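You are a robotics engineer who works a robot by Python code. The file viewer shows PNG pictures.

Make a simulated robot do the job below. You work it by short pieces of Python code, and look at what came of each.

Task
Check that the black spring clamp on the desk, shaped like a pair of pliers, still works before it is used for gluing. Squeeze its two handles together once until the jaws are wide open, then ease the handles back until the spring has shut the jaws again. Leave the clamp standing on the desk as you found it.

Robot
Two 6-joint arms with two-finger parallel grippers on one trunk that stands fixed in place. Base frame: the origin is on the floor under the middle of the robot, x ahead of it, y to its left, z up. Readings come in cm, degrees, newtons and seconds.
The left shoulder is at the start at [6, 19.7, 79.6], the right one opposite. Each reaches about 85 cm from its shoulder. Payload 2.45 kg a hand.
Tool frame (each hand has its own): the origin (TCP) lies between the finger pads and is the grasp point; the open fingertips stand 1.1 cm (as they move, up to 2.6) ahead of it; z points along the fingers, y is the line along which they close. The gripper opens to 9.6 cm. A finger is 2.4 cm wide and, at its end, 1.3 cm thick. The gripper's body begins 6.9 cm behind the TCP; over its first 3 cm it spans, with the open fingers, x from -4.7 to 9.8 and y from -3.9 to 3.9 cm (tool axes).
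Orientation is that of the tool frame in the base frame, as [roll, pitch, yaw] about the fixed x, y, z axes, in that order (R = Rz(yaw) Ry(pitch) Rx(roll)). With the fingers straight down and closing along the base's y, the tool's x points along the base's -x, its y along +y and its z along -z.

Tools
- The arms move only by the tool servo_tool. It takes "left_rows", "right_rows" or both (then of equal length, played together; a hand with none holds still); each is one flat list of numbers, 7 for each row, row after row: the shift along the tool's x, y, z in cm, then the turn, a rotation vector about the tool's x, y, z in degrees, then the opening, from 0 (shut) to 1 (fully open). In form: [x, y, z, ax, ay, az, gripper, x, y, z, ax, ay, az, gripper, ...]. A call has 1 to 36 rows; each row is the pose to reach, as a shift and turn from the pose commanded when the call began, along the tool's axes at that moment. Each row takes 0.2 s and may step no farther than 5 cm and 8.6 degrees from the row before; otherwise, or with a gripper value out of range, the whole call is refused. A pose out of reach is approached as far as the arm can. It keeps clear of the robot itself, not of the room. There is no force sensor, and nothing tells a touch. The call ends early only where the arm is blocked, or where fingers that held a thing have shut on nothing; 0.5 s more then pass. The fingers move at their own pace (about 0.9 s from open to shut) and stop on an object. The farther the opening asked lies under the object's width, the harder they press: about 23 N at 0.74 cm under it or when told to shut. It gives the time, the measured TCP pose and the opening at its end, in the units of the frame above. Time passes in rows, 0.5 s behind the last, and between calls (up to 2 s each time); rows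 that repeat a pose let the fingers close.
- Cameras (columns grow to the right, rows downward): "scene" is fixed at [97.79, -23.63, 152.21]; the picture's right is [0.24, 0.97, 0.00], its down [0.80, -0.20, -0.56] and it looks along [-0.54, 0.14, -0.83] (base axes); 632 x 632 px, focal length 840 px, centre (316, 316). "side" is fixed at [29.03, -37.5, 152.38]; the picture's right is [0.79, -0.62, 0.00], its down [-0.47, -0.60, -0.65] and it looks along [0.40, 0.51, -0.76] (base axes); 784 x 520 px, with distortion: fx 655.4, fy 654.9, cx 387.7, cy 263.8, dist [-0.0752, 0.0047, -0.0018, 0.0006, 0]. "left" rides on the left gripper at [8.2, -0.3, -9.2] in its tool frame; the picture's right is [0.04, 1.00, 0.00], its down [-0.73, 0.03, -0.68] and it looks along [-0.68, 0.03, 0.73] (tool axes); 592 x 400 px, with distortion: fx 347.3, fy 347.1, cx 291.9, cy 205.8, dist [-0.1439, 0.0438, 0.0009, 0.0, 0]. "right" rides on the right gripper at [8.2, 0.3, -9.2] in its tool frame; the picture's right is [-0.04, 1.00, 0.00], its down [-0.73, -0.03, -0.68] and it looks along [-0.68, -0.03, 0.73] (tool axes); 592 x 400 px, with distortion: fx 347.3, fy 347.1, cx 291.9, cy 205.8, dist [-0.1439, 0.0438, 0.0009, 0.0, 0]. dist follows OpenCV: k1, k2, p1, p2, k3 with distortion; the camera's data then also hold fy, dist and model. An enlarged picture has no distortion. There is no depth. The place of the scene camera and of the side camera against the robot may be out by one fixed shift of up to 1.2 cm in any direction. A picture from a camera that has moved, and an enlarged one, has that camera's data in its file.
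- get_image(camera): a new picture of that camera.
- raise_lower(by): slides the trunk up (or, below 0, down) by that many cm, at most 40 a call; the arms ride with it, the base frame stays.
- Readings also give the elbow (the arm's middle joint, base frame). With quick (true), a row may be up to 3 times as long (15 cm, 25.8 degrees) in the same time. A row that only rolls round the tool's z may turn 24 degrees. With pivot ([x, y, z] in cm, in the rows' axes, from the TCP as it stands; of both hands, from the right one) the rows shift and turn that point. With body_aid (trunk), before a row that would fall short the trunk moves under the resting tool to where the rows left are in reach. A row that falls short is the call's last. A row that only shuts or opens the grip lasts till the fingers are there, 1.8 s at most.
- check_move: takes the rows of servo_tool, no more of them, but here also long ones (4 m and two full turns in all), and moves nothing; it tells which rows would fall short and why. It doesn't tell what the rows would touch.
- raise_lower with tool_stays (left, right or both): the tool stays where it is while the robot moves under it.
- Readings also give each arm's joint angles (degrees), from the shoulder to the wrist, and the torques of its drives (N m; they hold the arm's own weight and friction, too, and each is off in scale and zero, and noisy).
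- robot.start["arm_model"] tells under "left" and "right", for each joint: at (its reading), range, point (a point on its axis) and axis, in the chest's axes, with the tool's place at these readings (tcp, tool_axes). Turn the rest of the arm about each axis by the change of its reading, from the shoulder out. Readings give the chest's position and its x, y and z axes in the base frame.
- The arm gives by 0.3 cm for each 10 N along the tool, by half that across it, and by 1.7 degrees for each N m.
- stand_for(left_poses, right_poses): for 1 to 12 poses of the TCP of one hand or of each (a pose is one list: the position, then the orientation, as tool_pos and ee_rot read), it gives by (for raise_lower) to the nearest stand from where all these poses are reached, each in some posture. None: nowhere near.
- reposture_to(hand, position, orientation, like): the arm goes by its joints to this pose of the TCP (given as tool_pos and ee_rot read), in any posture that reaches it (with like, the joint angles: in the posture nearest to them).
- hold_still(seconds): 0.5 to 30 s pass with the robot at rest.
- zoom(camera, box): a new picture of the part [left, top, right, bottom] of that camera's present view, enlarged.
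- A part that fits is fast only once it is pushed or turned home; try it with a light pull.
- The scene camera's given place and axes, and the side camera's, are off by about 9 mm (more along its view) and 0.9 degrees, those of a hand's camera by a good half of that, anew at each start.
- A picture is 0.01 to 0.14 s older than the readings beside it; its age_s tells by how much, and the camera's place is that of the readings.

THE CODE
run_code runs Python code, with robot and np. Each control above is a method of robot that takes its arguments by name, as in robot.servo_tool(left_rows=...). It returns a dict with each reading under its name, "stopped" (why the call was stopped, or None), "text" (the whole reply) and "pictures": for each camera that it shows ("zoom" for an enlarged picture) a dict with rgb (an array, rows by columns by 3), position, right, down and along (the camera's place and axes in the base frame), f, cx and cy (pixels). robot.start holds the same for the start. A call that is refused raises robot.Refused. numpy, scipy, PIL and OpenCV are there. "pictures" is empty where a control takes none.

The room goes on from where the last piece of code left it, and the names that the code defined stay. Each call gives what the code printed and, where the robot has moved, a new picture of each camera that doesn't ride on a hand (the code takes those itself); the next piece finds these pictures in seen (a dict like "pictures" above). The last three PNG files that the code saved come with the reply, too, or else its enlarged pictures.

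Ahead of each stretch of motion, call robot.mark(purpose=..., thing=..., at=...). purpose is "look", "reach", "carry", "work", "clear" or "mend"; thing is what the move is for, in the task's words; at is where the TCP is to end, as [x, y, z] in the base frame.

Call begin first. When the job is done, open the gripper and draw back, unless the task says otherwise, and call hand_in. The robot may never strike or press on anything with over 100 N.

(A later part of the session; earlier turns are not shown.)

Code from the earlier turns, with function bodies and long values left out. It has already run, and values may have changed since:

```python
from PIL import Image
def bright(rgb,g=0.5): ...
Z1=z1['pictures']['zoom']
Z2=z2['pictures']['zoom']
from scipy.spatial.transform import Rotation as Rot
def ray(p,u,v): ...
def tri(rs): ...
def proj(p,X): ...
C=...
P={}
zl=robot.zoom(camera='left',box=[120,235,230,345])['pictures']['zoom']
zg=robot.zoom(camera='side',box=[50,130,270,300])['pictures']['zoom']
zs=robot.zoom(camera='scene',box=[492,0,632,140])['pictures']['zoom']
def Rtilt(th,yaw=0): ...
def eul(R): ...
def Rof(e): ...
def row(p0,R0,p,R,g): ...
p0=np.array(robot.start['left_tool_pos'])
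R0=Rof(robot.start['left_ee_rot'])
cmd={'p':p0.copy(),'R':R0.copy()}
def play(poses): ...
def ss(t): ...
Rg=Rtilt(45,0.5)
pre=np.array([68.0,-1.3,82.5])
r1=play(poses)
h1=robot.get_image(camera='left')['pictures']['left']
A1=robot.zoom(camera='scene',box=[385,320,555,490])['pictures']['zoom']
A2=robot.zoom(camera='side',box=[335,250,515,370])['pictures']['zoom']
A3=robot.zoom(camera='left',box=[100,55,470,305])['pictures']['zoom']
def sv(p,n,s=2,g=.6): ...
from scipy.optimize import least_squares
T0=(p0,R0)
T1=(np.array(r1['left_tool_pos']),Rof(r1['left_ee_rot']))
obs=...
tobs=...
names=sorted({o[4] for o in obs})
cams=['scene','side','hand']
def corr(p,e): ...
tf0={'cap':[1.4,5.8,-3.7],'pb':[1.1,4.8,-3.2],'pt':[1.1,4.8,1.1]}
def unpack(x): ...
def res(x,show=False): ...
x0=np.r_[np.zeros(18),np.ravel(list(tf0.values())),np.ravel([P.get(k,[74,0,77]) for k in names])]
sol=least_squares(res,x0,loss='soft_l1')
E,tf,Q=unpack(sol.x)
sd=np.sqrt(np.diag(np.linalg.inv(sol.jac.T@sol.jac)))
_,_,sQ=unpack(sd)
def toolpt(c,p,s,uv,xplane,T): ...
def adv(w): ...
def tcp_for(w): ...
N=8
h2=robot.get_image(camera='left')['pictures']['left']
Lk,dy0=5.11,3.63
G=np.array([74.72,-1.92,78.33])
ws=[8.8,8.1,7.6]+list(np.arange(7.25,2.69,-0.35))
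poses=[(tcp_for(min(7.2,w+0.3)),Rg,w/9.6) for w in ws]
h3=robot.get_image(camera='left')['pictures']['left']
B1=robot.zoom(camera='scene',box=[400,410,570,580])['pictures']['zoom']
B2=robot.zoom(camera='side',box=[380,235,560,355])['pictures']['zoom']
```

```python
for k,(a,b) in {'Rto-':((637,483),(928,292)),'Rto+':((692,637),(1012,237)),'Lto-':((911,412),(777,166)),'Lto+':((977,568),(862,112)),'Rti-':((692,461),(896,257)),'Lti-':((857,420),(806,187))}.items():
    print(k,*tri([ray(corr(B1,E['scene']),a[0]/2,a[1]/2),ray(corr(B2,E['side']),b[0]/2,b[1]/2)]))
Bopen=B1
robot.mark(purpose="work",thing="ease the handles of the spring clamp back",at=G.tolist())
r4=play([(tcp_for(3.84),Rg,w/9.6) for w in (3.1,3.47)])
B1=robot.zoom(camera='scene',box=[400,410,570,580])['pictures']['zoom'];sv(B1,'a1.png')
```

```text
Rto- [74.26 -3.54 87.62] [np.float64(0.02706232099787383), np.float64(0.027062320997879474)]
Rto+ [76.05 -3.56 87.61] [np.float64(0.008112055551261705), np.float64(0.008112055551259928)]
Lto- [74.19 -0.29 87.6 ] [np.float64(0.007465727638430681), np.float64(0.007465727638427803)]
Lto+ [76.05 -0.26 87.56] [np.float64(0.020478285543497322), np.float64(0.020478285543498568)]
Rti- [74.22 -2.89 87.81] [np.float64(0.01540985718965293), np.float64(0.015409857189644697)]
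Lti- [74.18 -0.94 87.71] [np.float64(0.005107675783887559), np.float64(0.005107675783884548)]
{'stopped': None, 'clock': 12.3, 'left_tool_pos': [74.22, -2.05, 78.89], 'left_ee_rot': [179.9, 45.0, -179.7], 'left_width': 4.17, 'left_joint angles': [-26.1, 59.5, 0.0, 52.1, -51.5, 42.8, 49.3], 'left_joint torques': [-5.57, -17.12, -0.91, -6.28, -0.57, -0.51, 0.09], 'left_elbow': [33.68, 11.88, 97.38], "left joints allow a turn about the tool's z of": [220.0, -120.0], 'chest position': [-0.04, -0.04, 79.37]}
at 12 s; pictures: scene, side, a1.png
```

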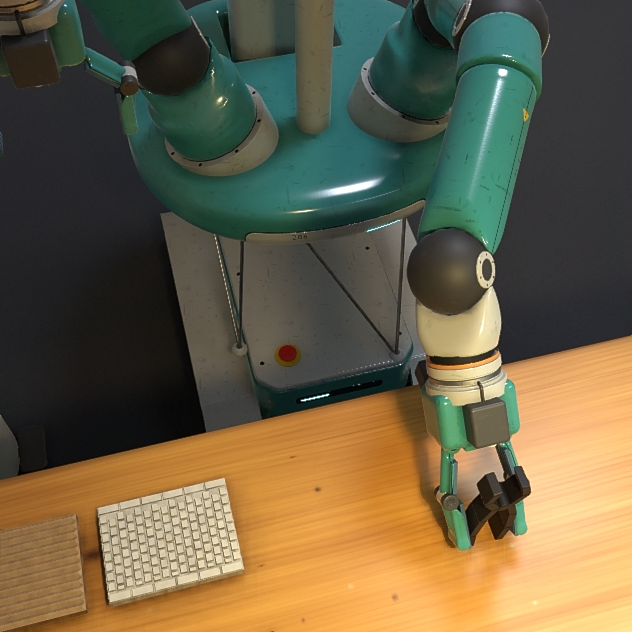

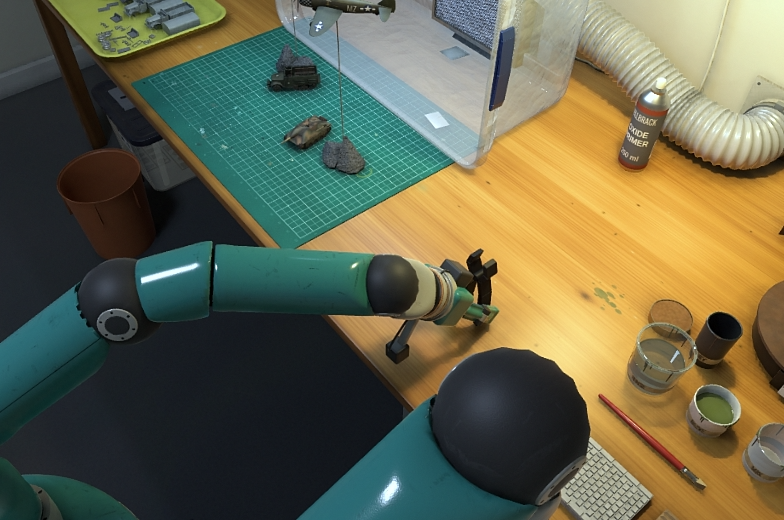

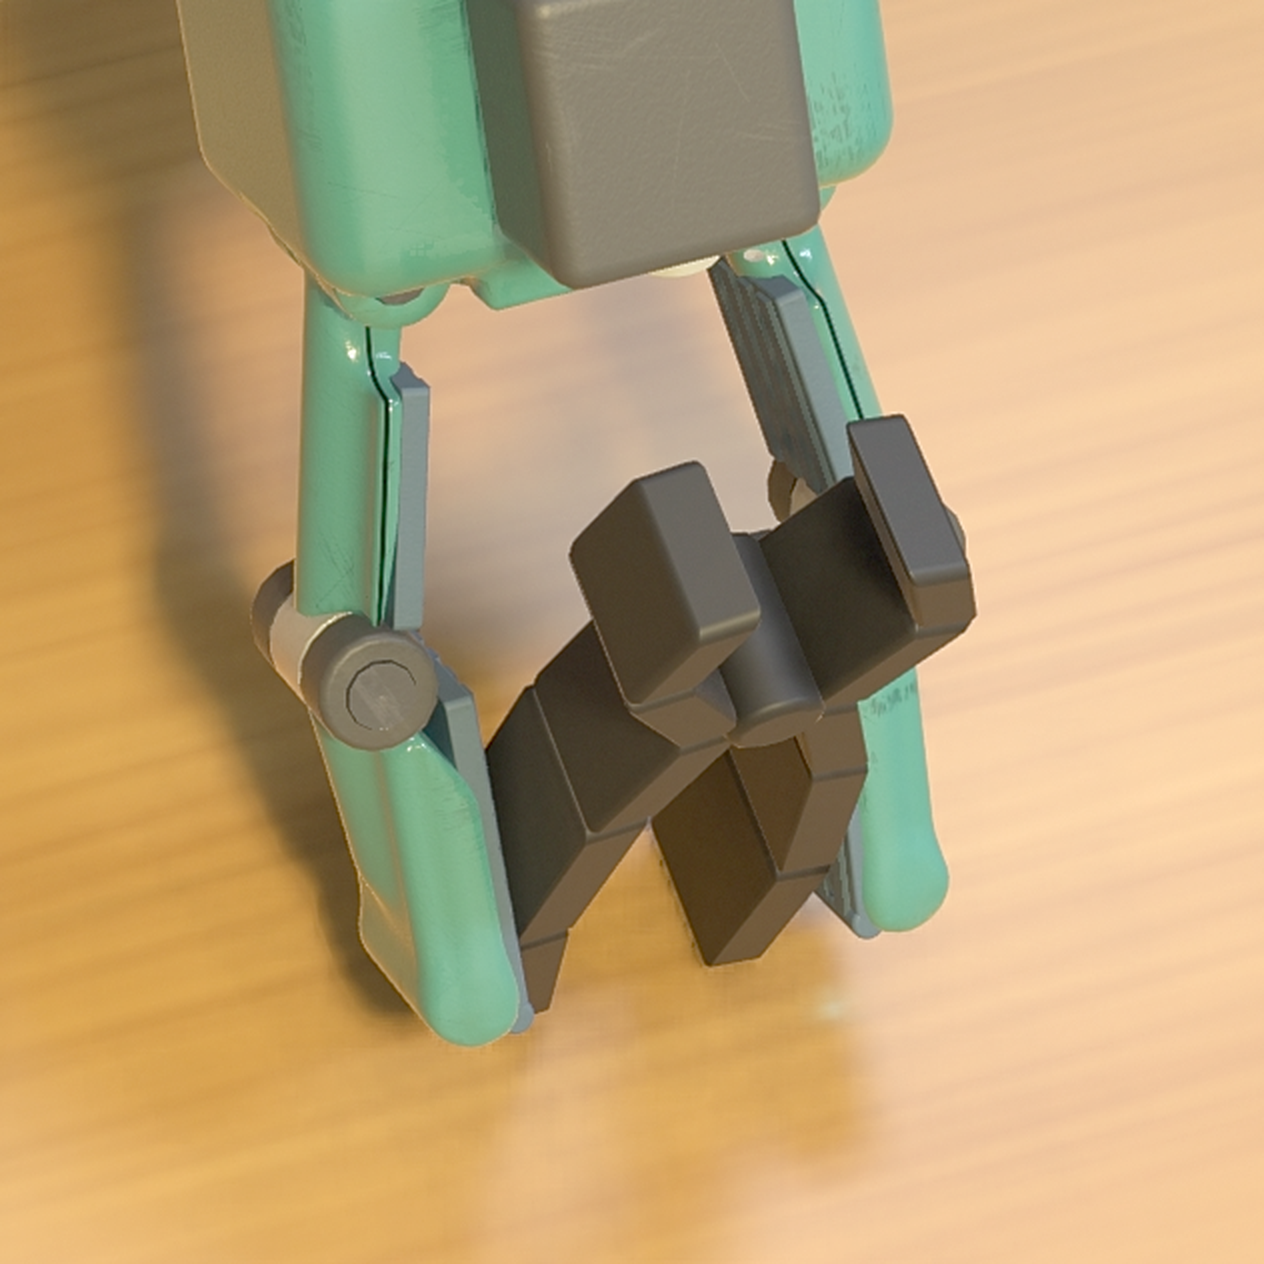

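```python
ws=list(np.arange(3.8,7.8,0.33))+[8.2,8.8]
def wact(w): return min(7.2,w+np.interp(w,[3.5,7.0],[0.45,0.15]))
poses=[(tcp_for(wact(w)),Rg,w/9.6) for w in ws]
r5=play(poses)
h5=robot.get_image(camera='left')['pictures']['left'];sv(h5,'hl.png',2)
B1=robot.zoom(camera='scene',box=[400,410,570,580])['pictures']['zoom'];sv(B1,'a1.png')
```

```text
{'stopped': None, 'clock': 16.4, 'left_tool_pos': [74.64, -2.16, 78.47], 'left_ee_rot': [-179.9, 44.8, -179.8], 'left_width': 8.83, 'left_joint angles': [-25.8, 60.7, 0.0, 50.3, -50.8, 43.0, 48.1], 'left_joint torques': [-5.82, -17.73, -0.78, -6.73, -0.66, -0.61, 0.07], 'left_elbow': [33.62, 11.73, 96.8], "left joints allow a turn about the tool's z of": [220.0, -120.0], 'chest position': [-0.02, -0.04, 79.37]}
at 16 s; pictures: scene, side, hl.png, a1.png
```

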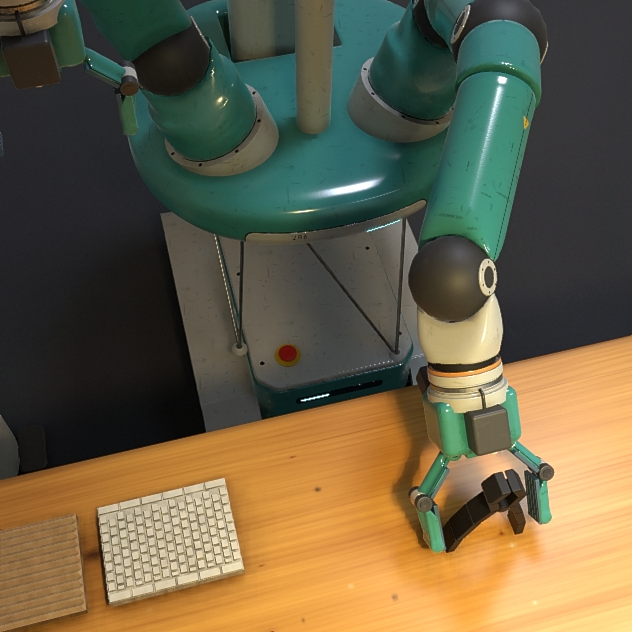

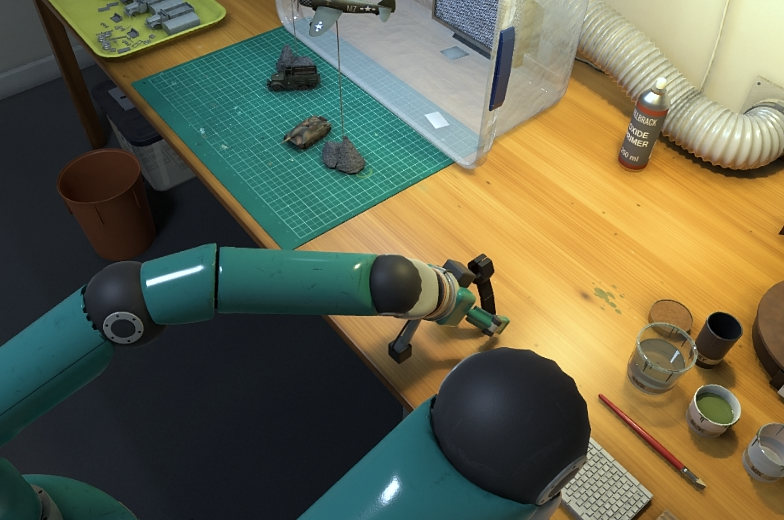

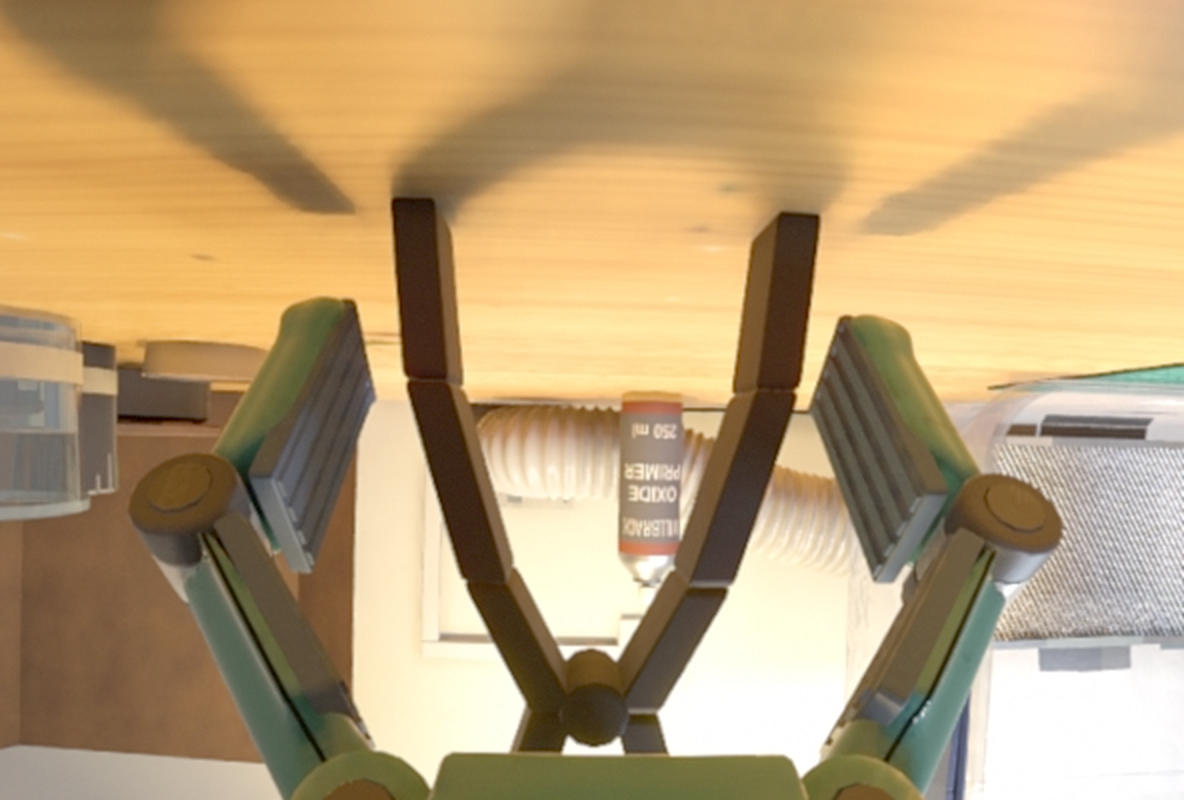

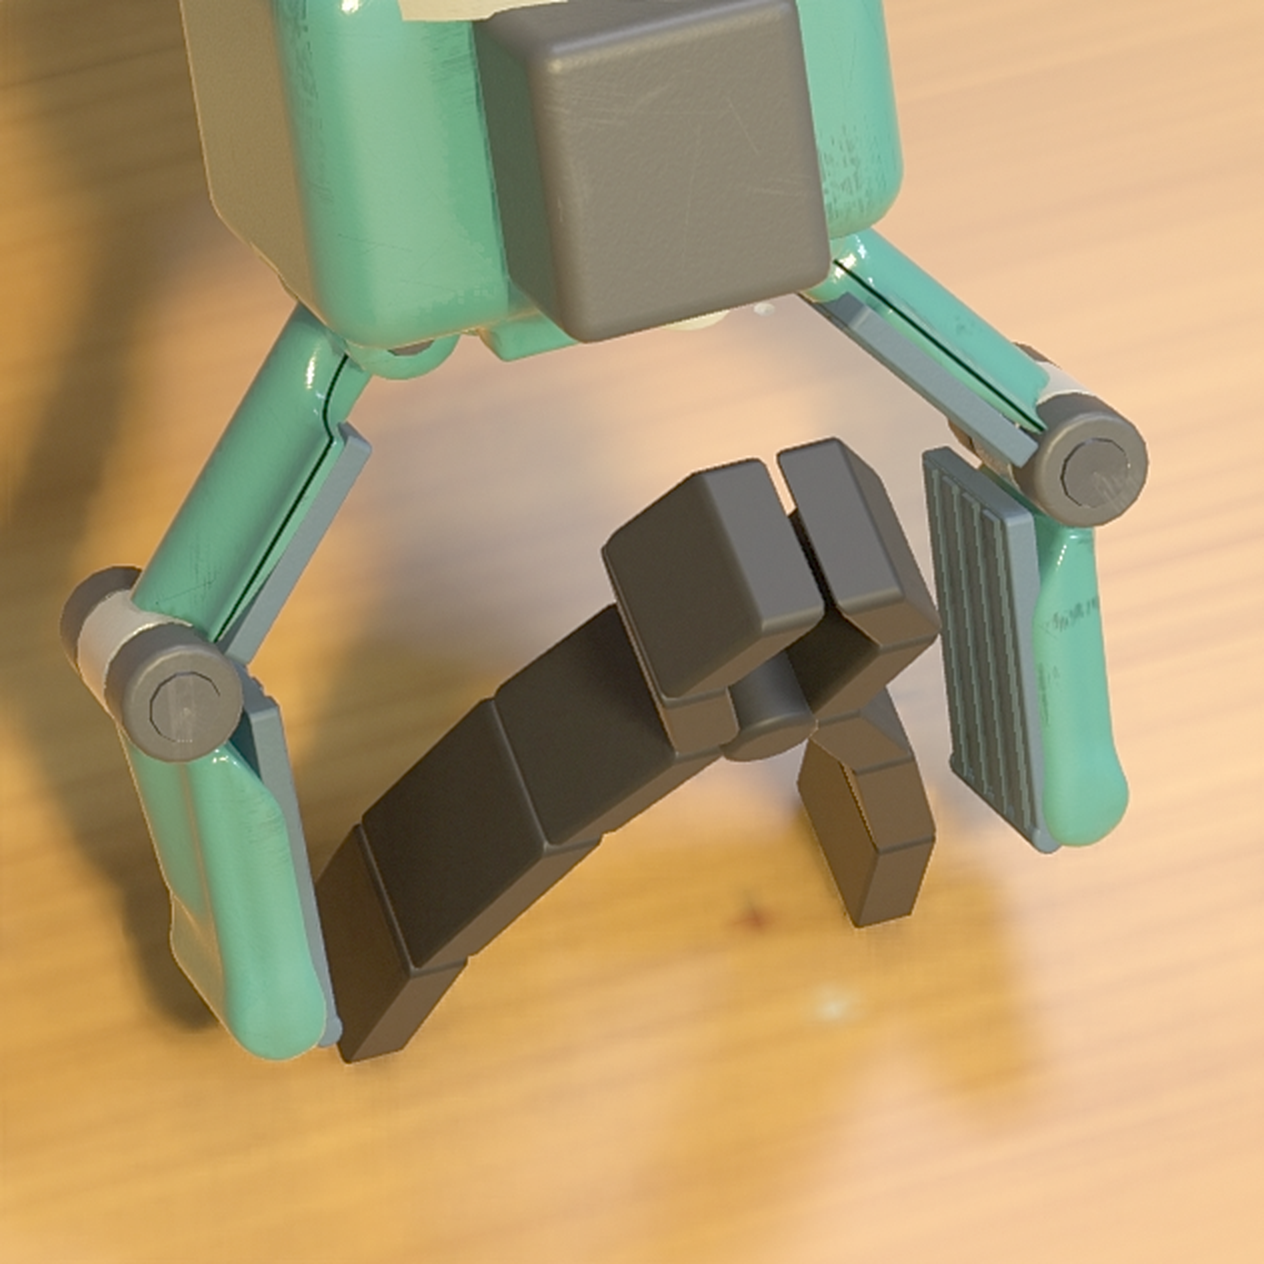

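```python
a=cmd['p'].copy();end=a-Rg[:,2]*17
N=9
poses=[(a+(end-a)*ss(i/N),Rg,1.0) for i in range(1,N+1)]
robot.mark(purpose="clear",thing="black spring clamp",at=end.tolist())
r6=play(poses)
F1=robot.zoom(camera="scene",box=[420,445,550,575])['pictures']['zoom']
F2=robot.zoom(camera="side",box=[420,240,530,350])['pictures']['zoom']
Image.fromarray(bright(np.hstack([Z1['rgb'],F1['rgb']]),.6)).save('f1.png')
Image.fromarray(bright(np.hstack([Z2['rgb'],F2['rgb']]),.6)).save('f2.png')
```

```text
{'stopped': None, 'clock': 18.5, 'left_tool_pos': [62.56, -2.05, 90.41], 'left_ee_rot': [-179.9, 44.8, -179.9], 'left_width': 9.58, 'left_joint angles': [-36.1, 36.3, 0.0, 75.7, -53.3, 49.9, 57.3], 'left_joint torques': [-4.8, -13.52, -0.4, -7.07, -0.69, -0.41, 0.04], 'left_elbow': [24.45, 15.71, 107.6], "left joints allow a turn about the tool's z of": [230.0, -110.0], 'chest position': [-0.04, -0.04, 79.37]}
at 18 s; pictures: scene, side, f1.png, f2.png
```

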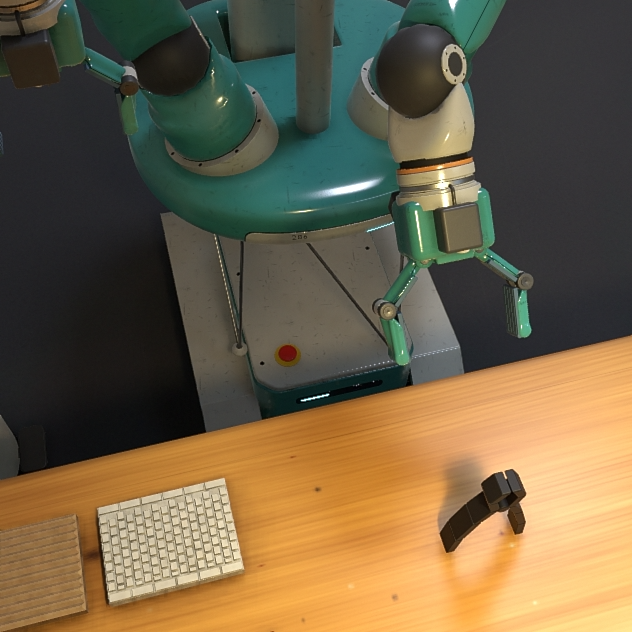

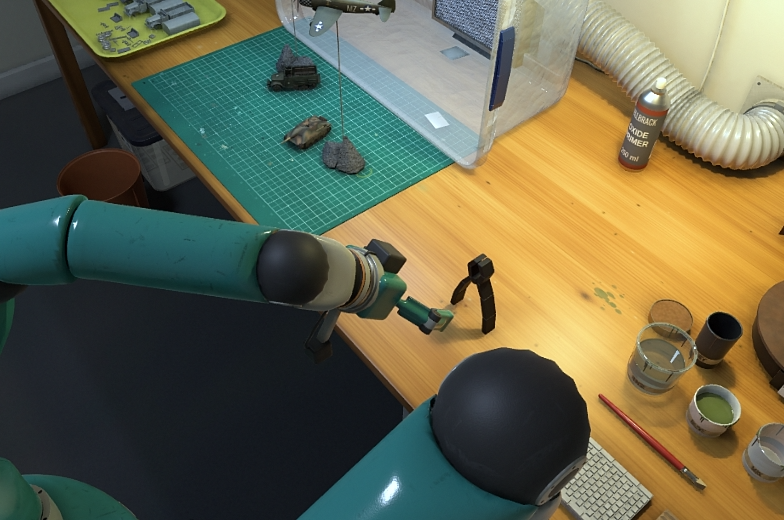

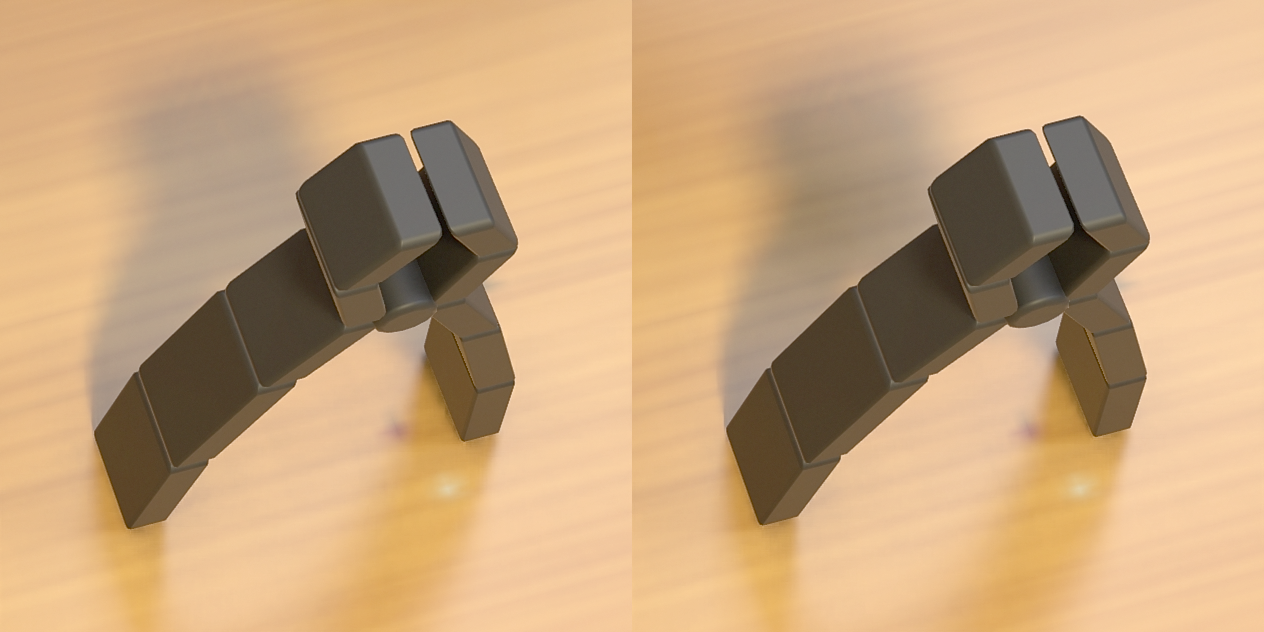

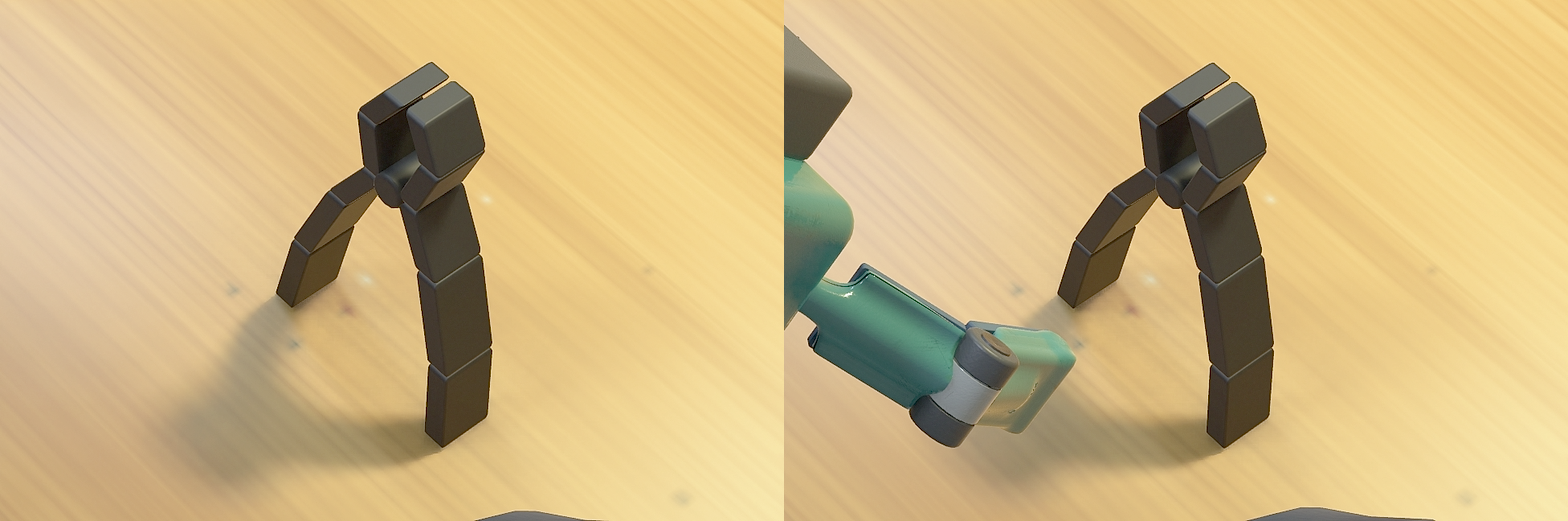

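Request:
hand_in()

```text
Handed in.
```

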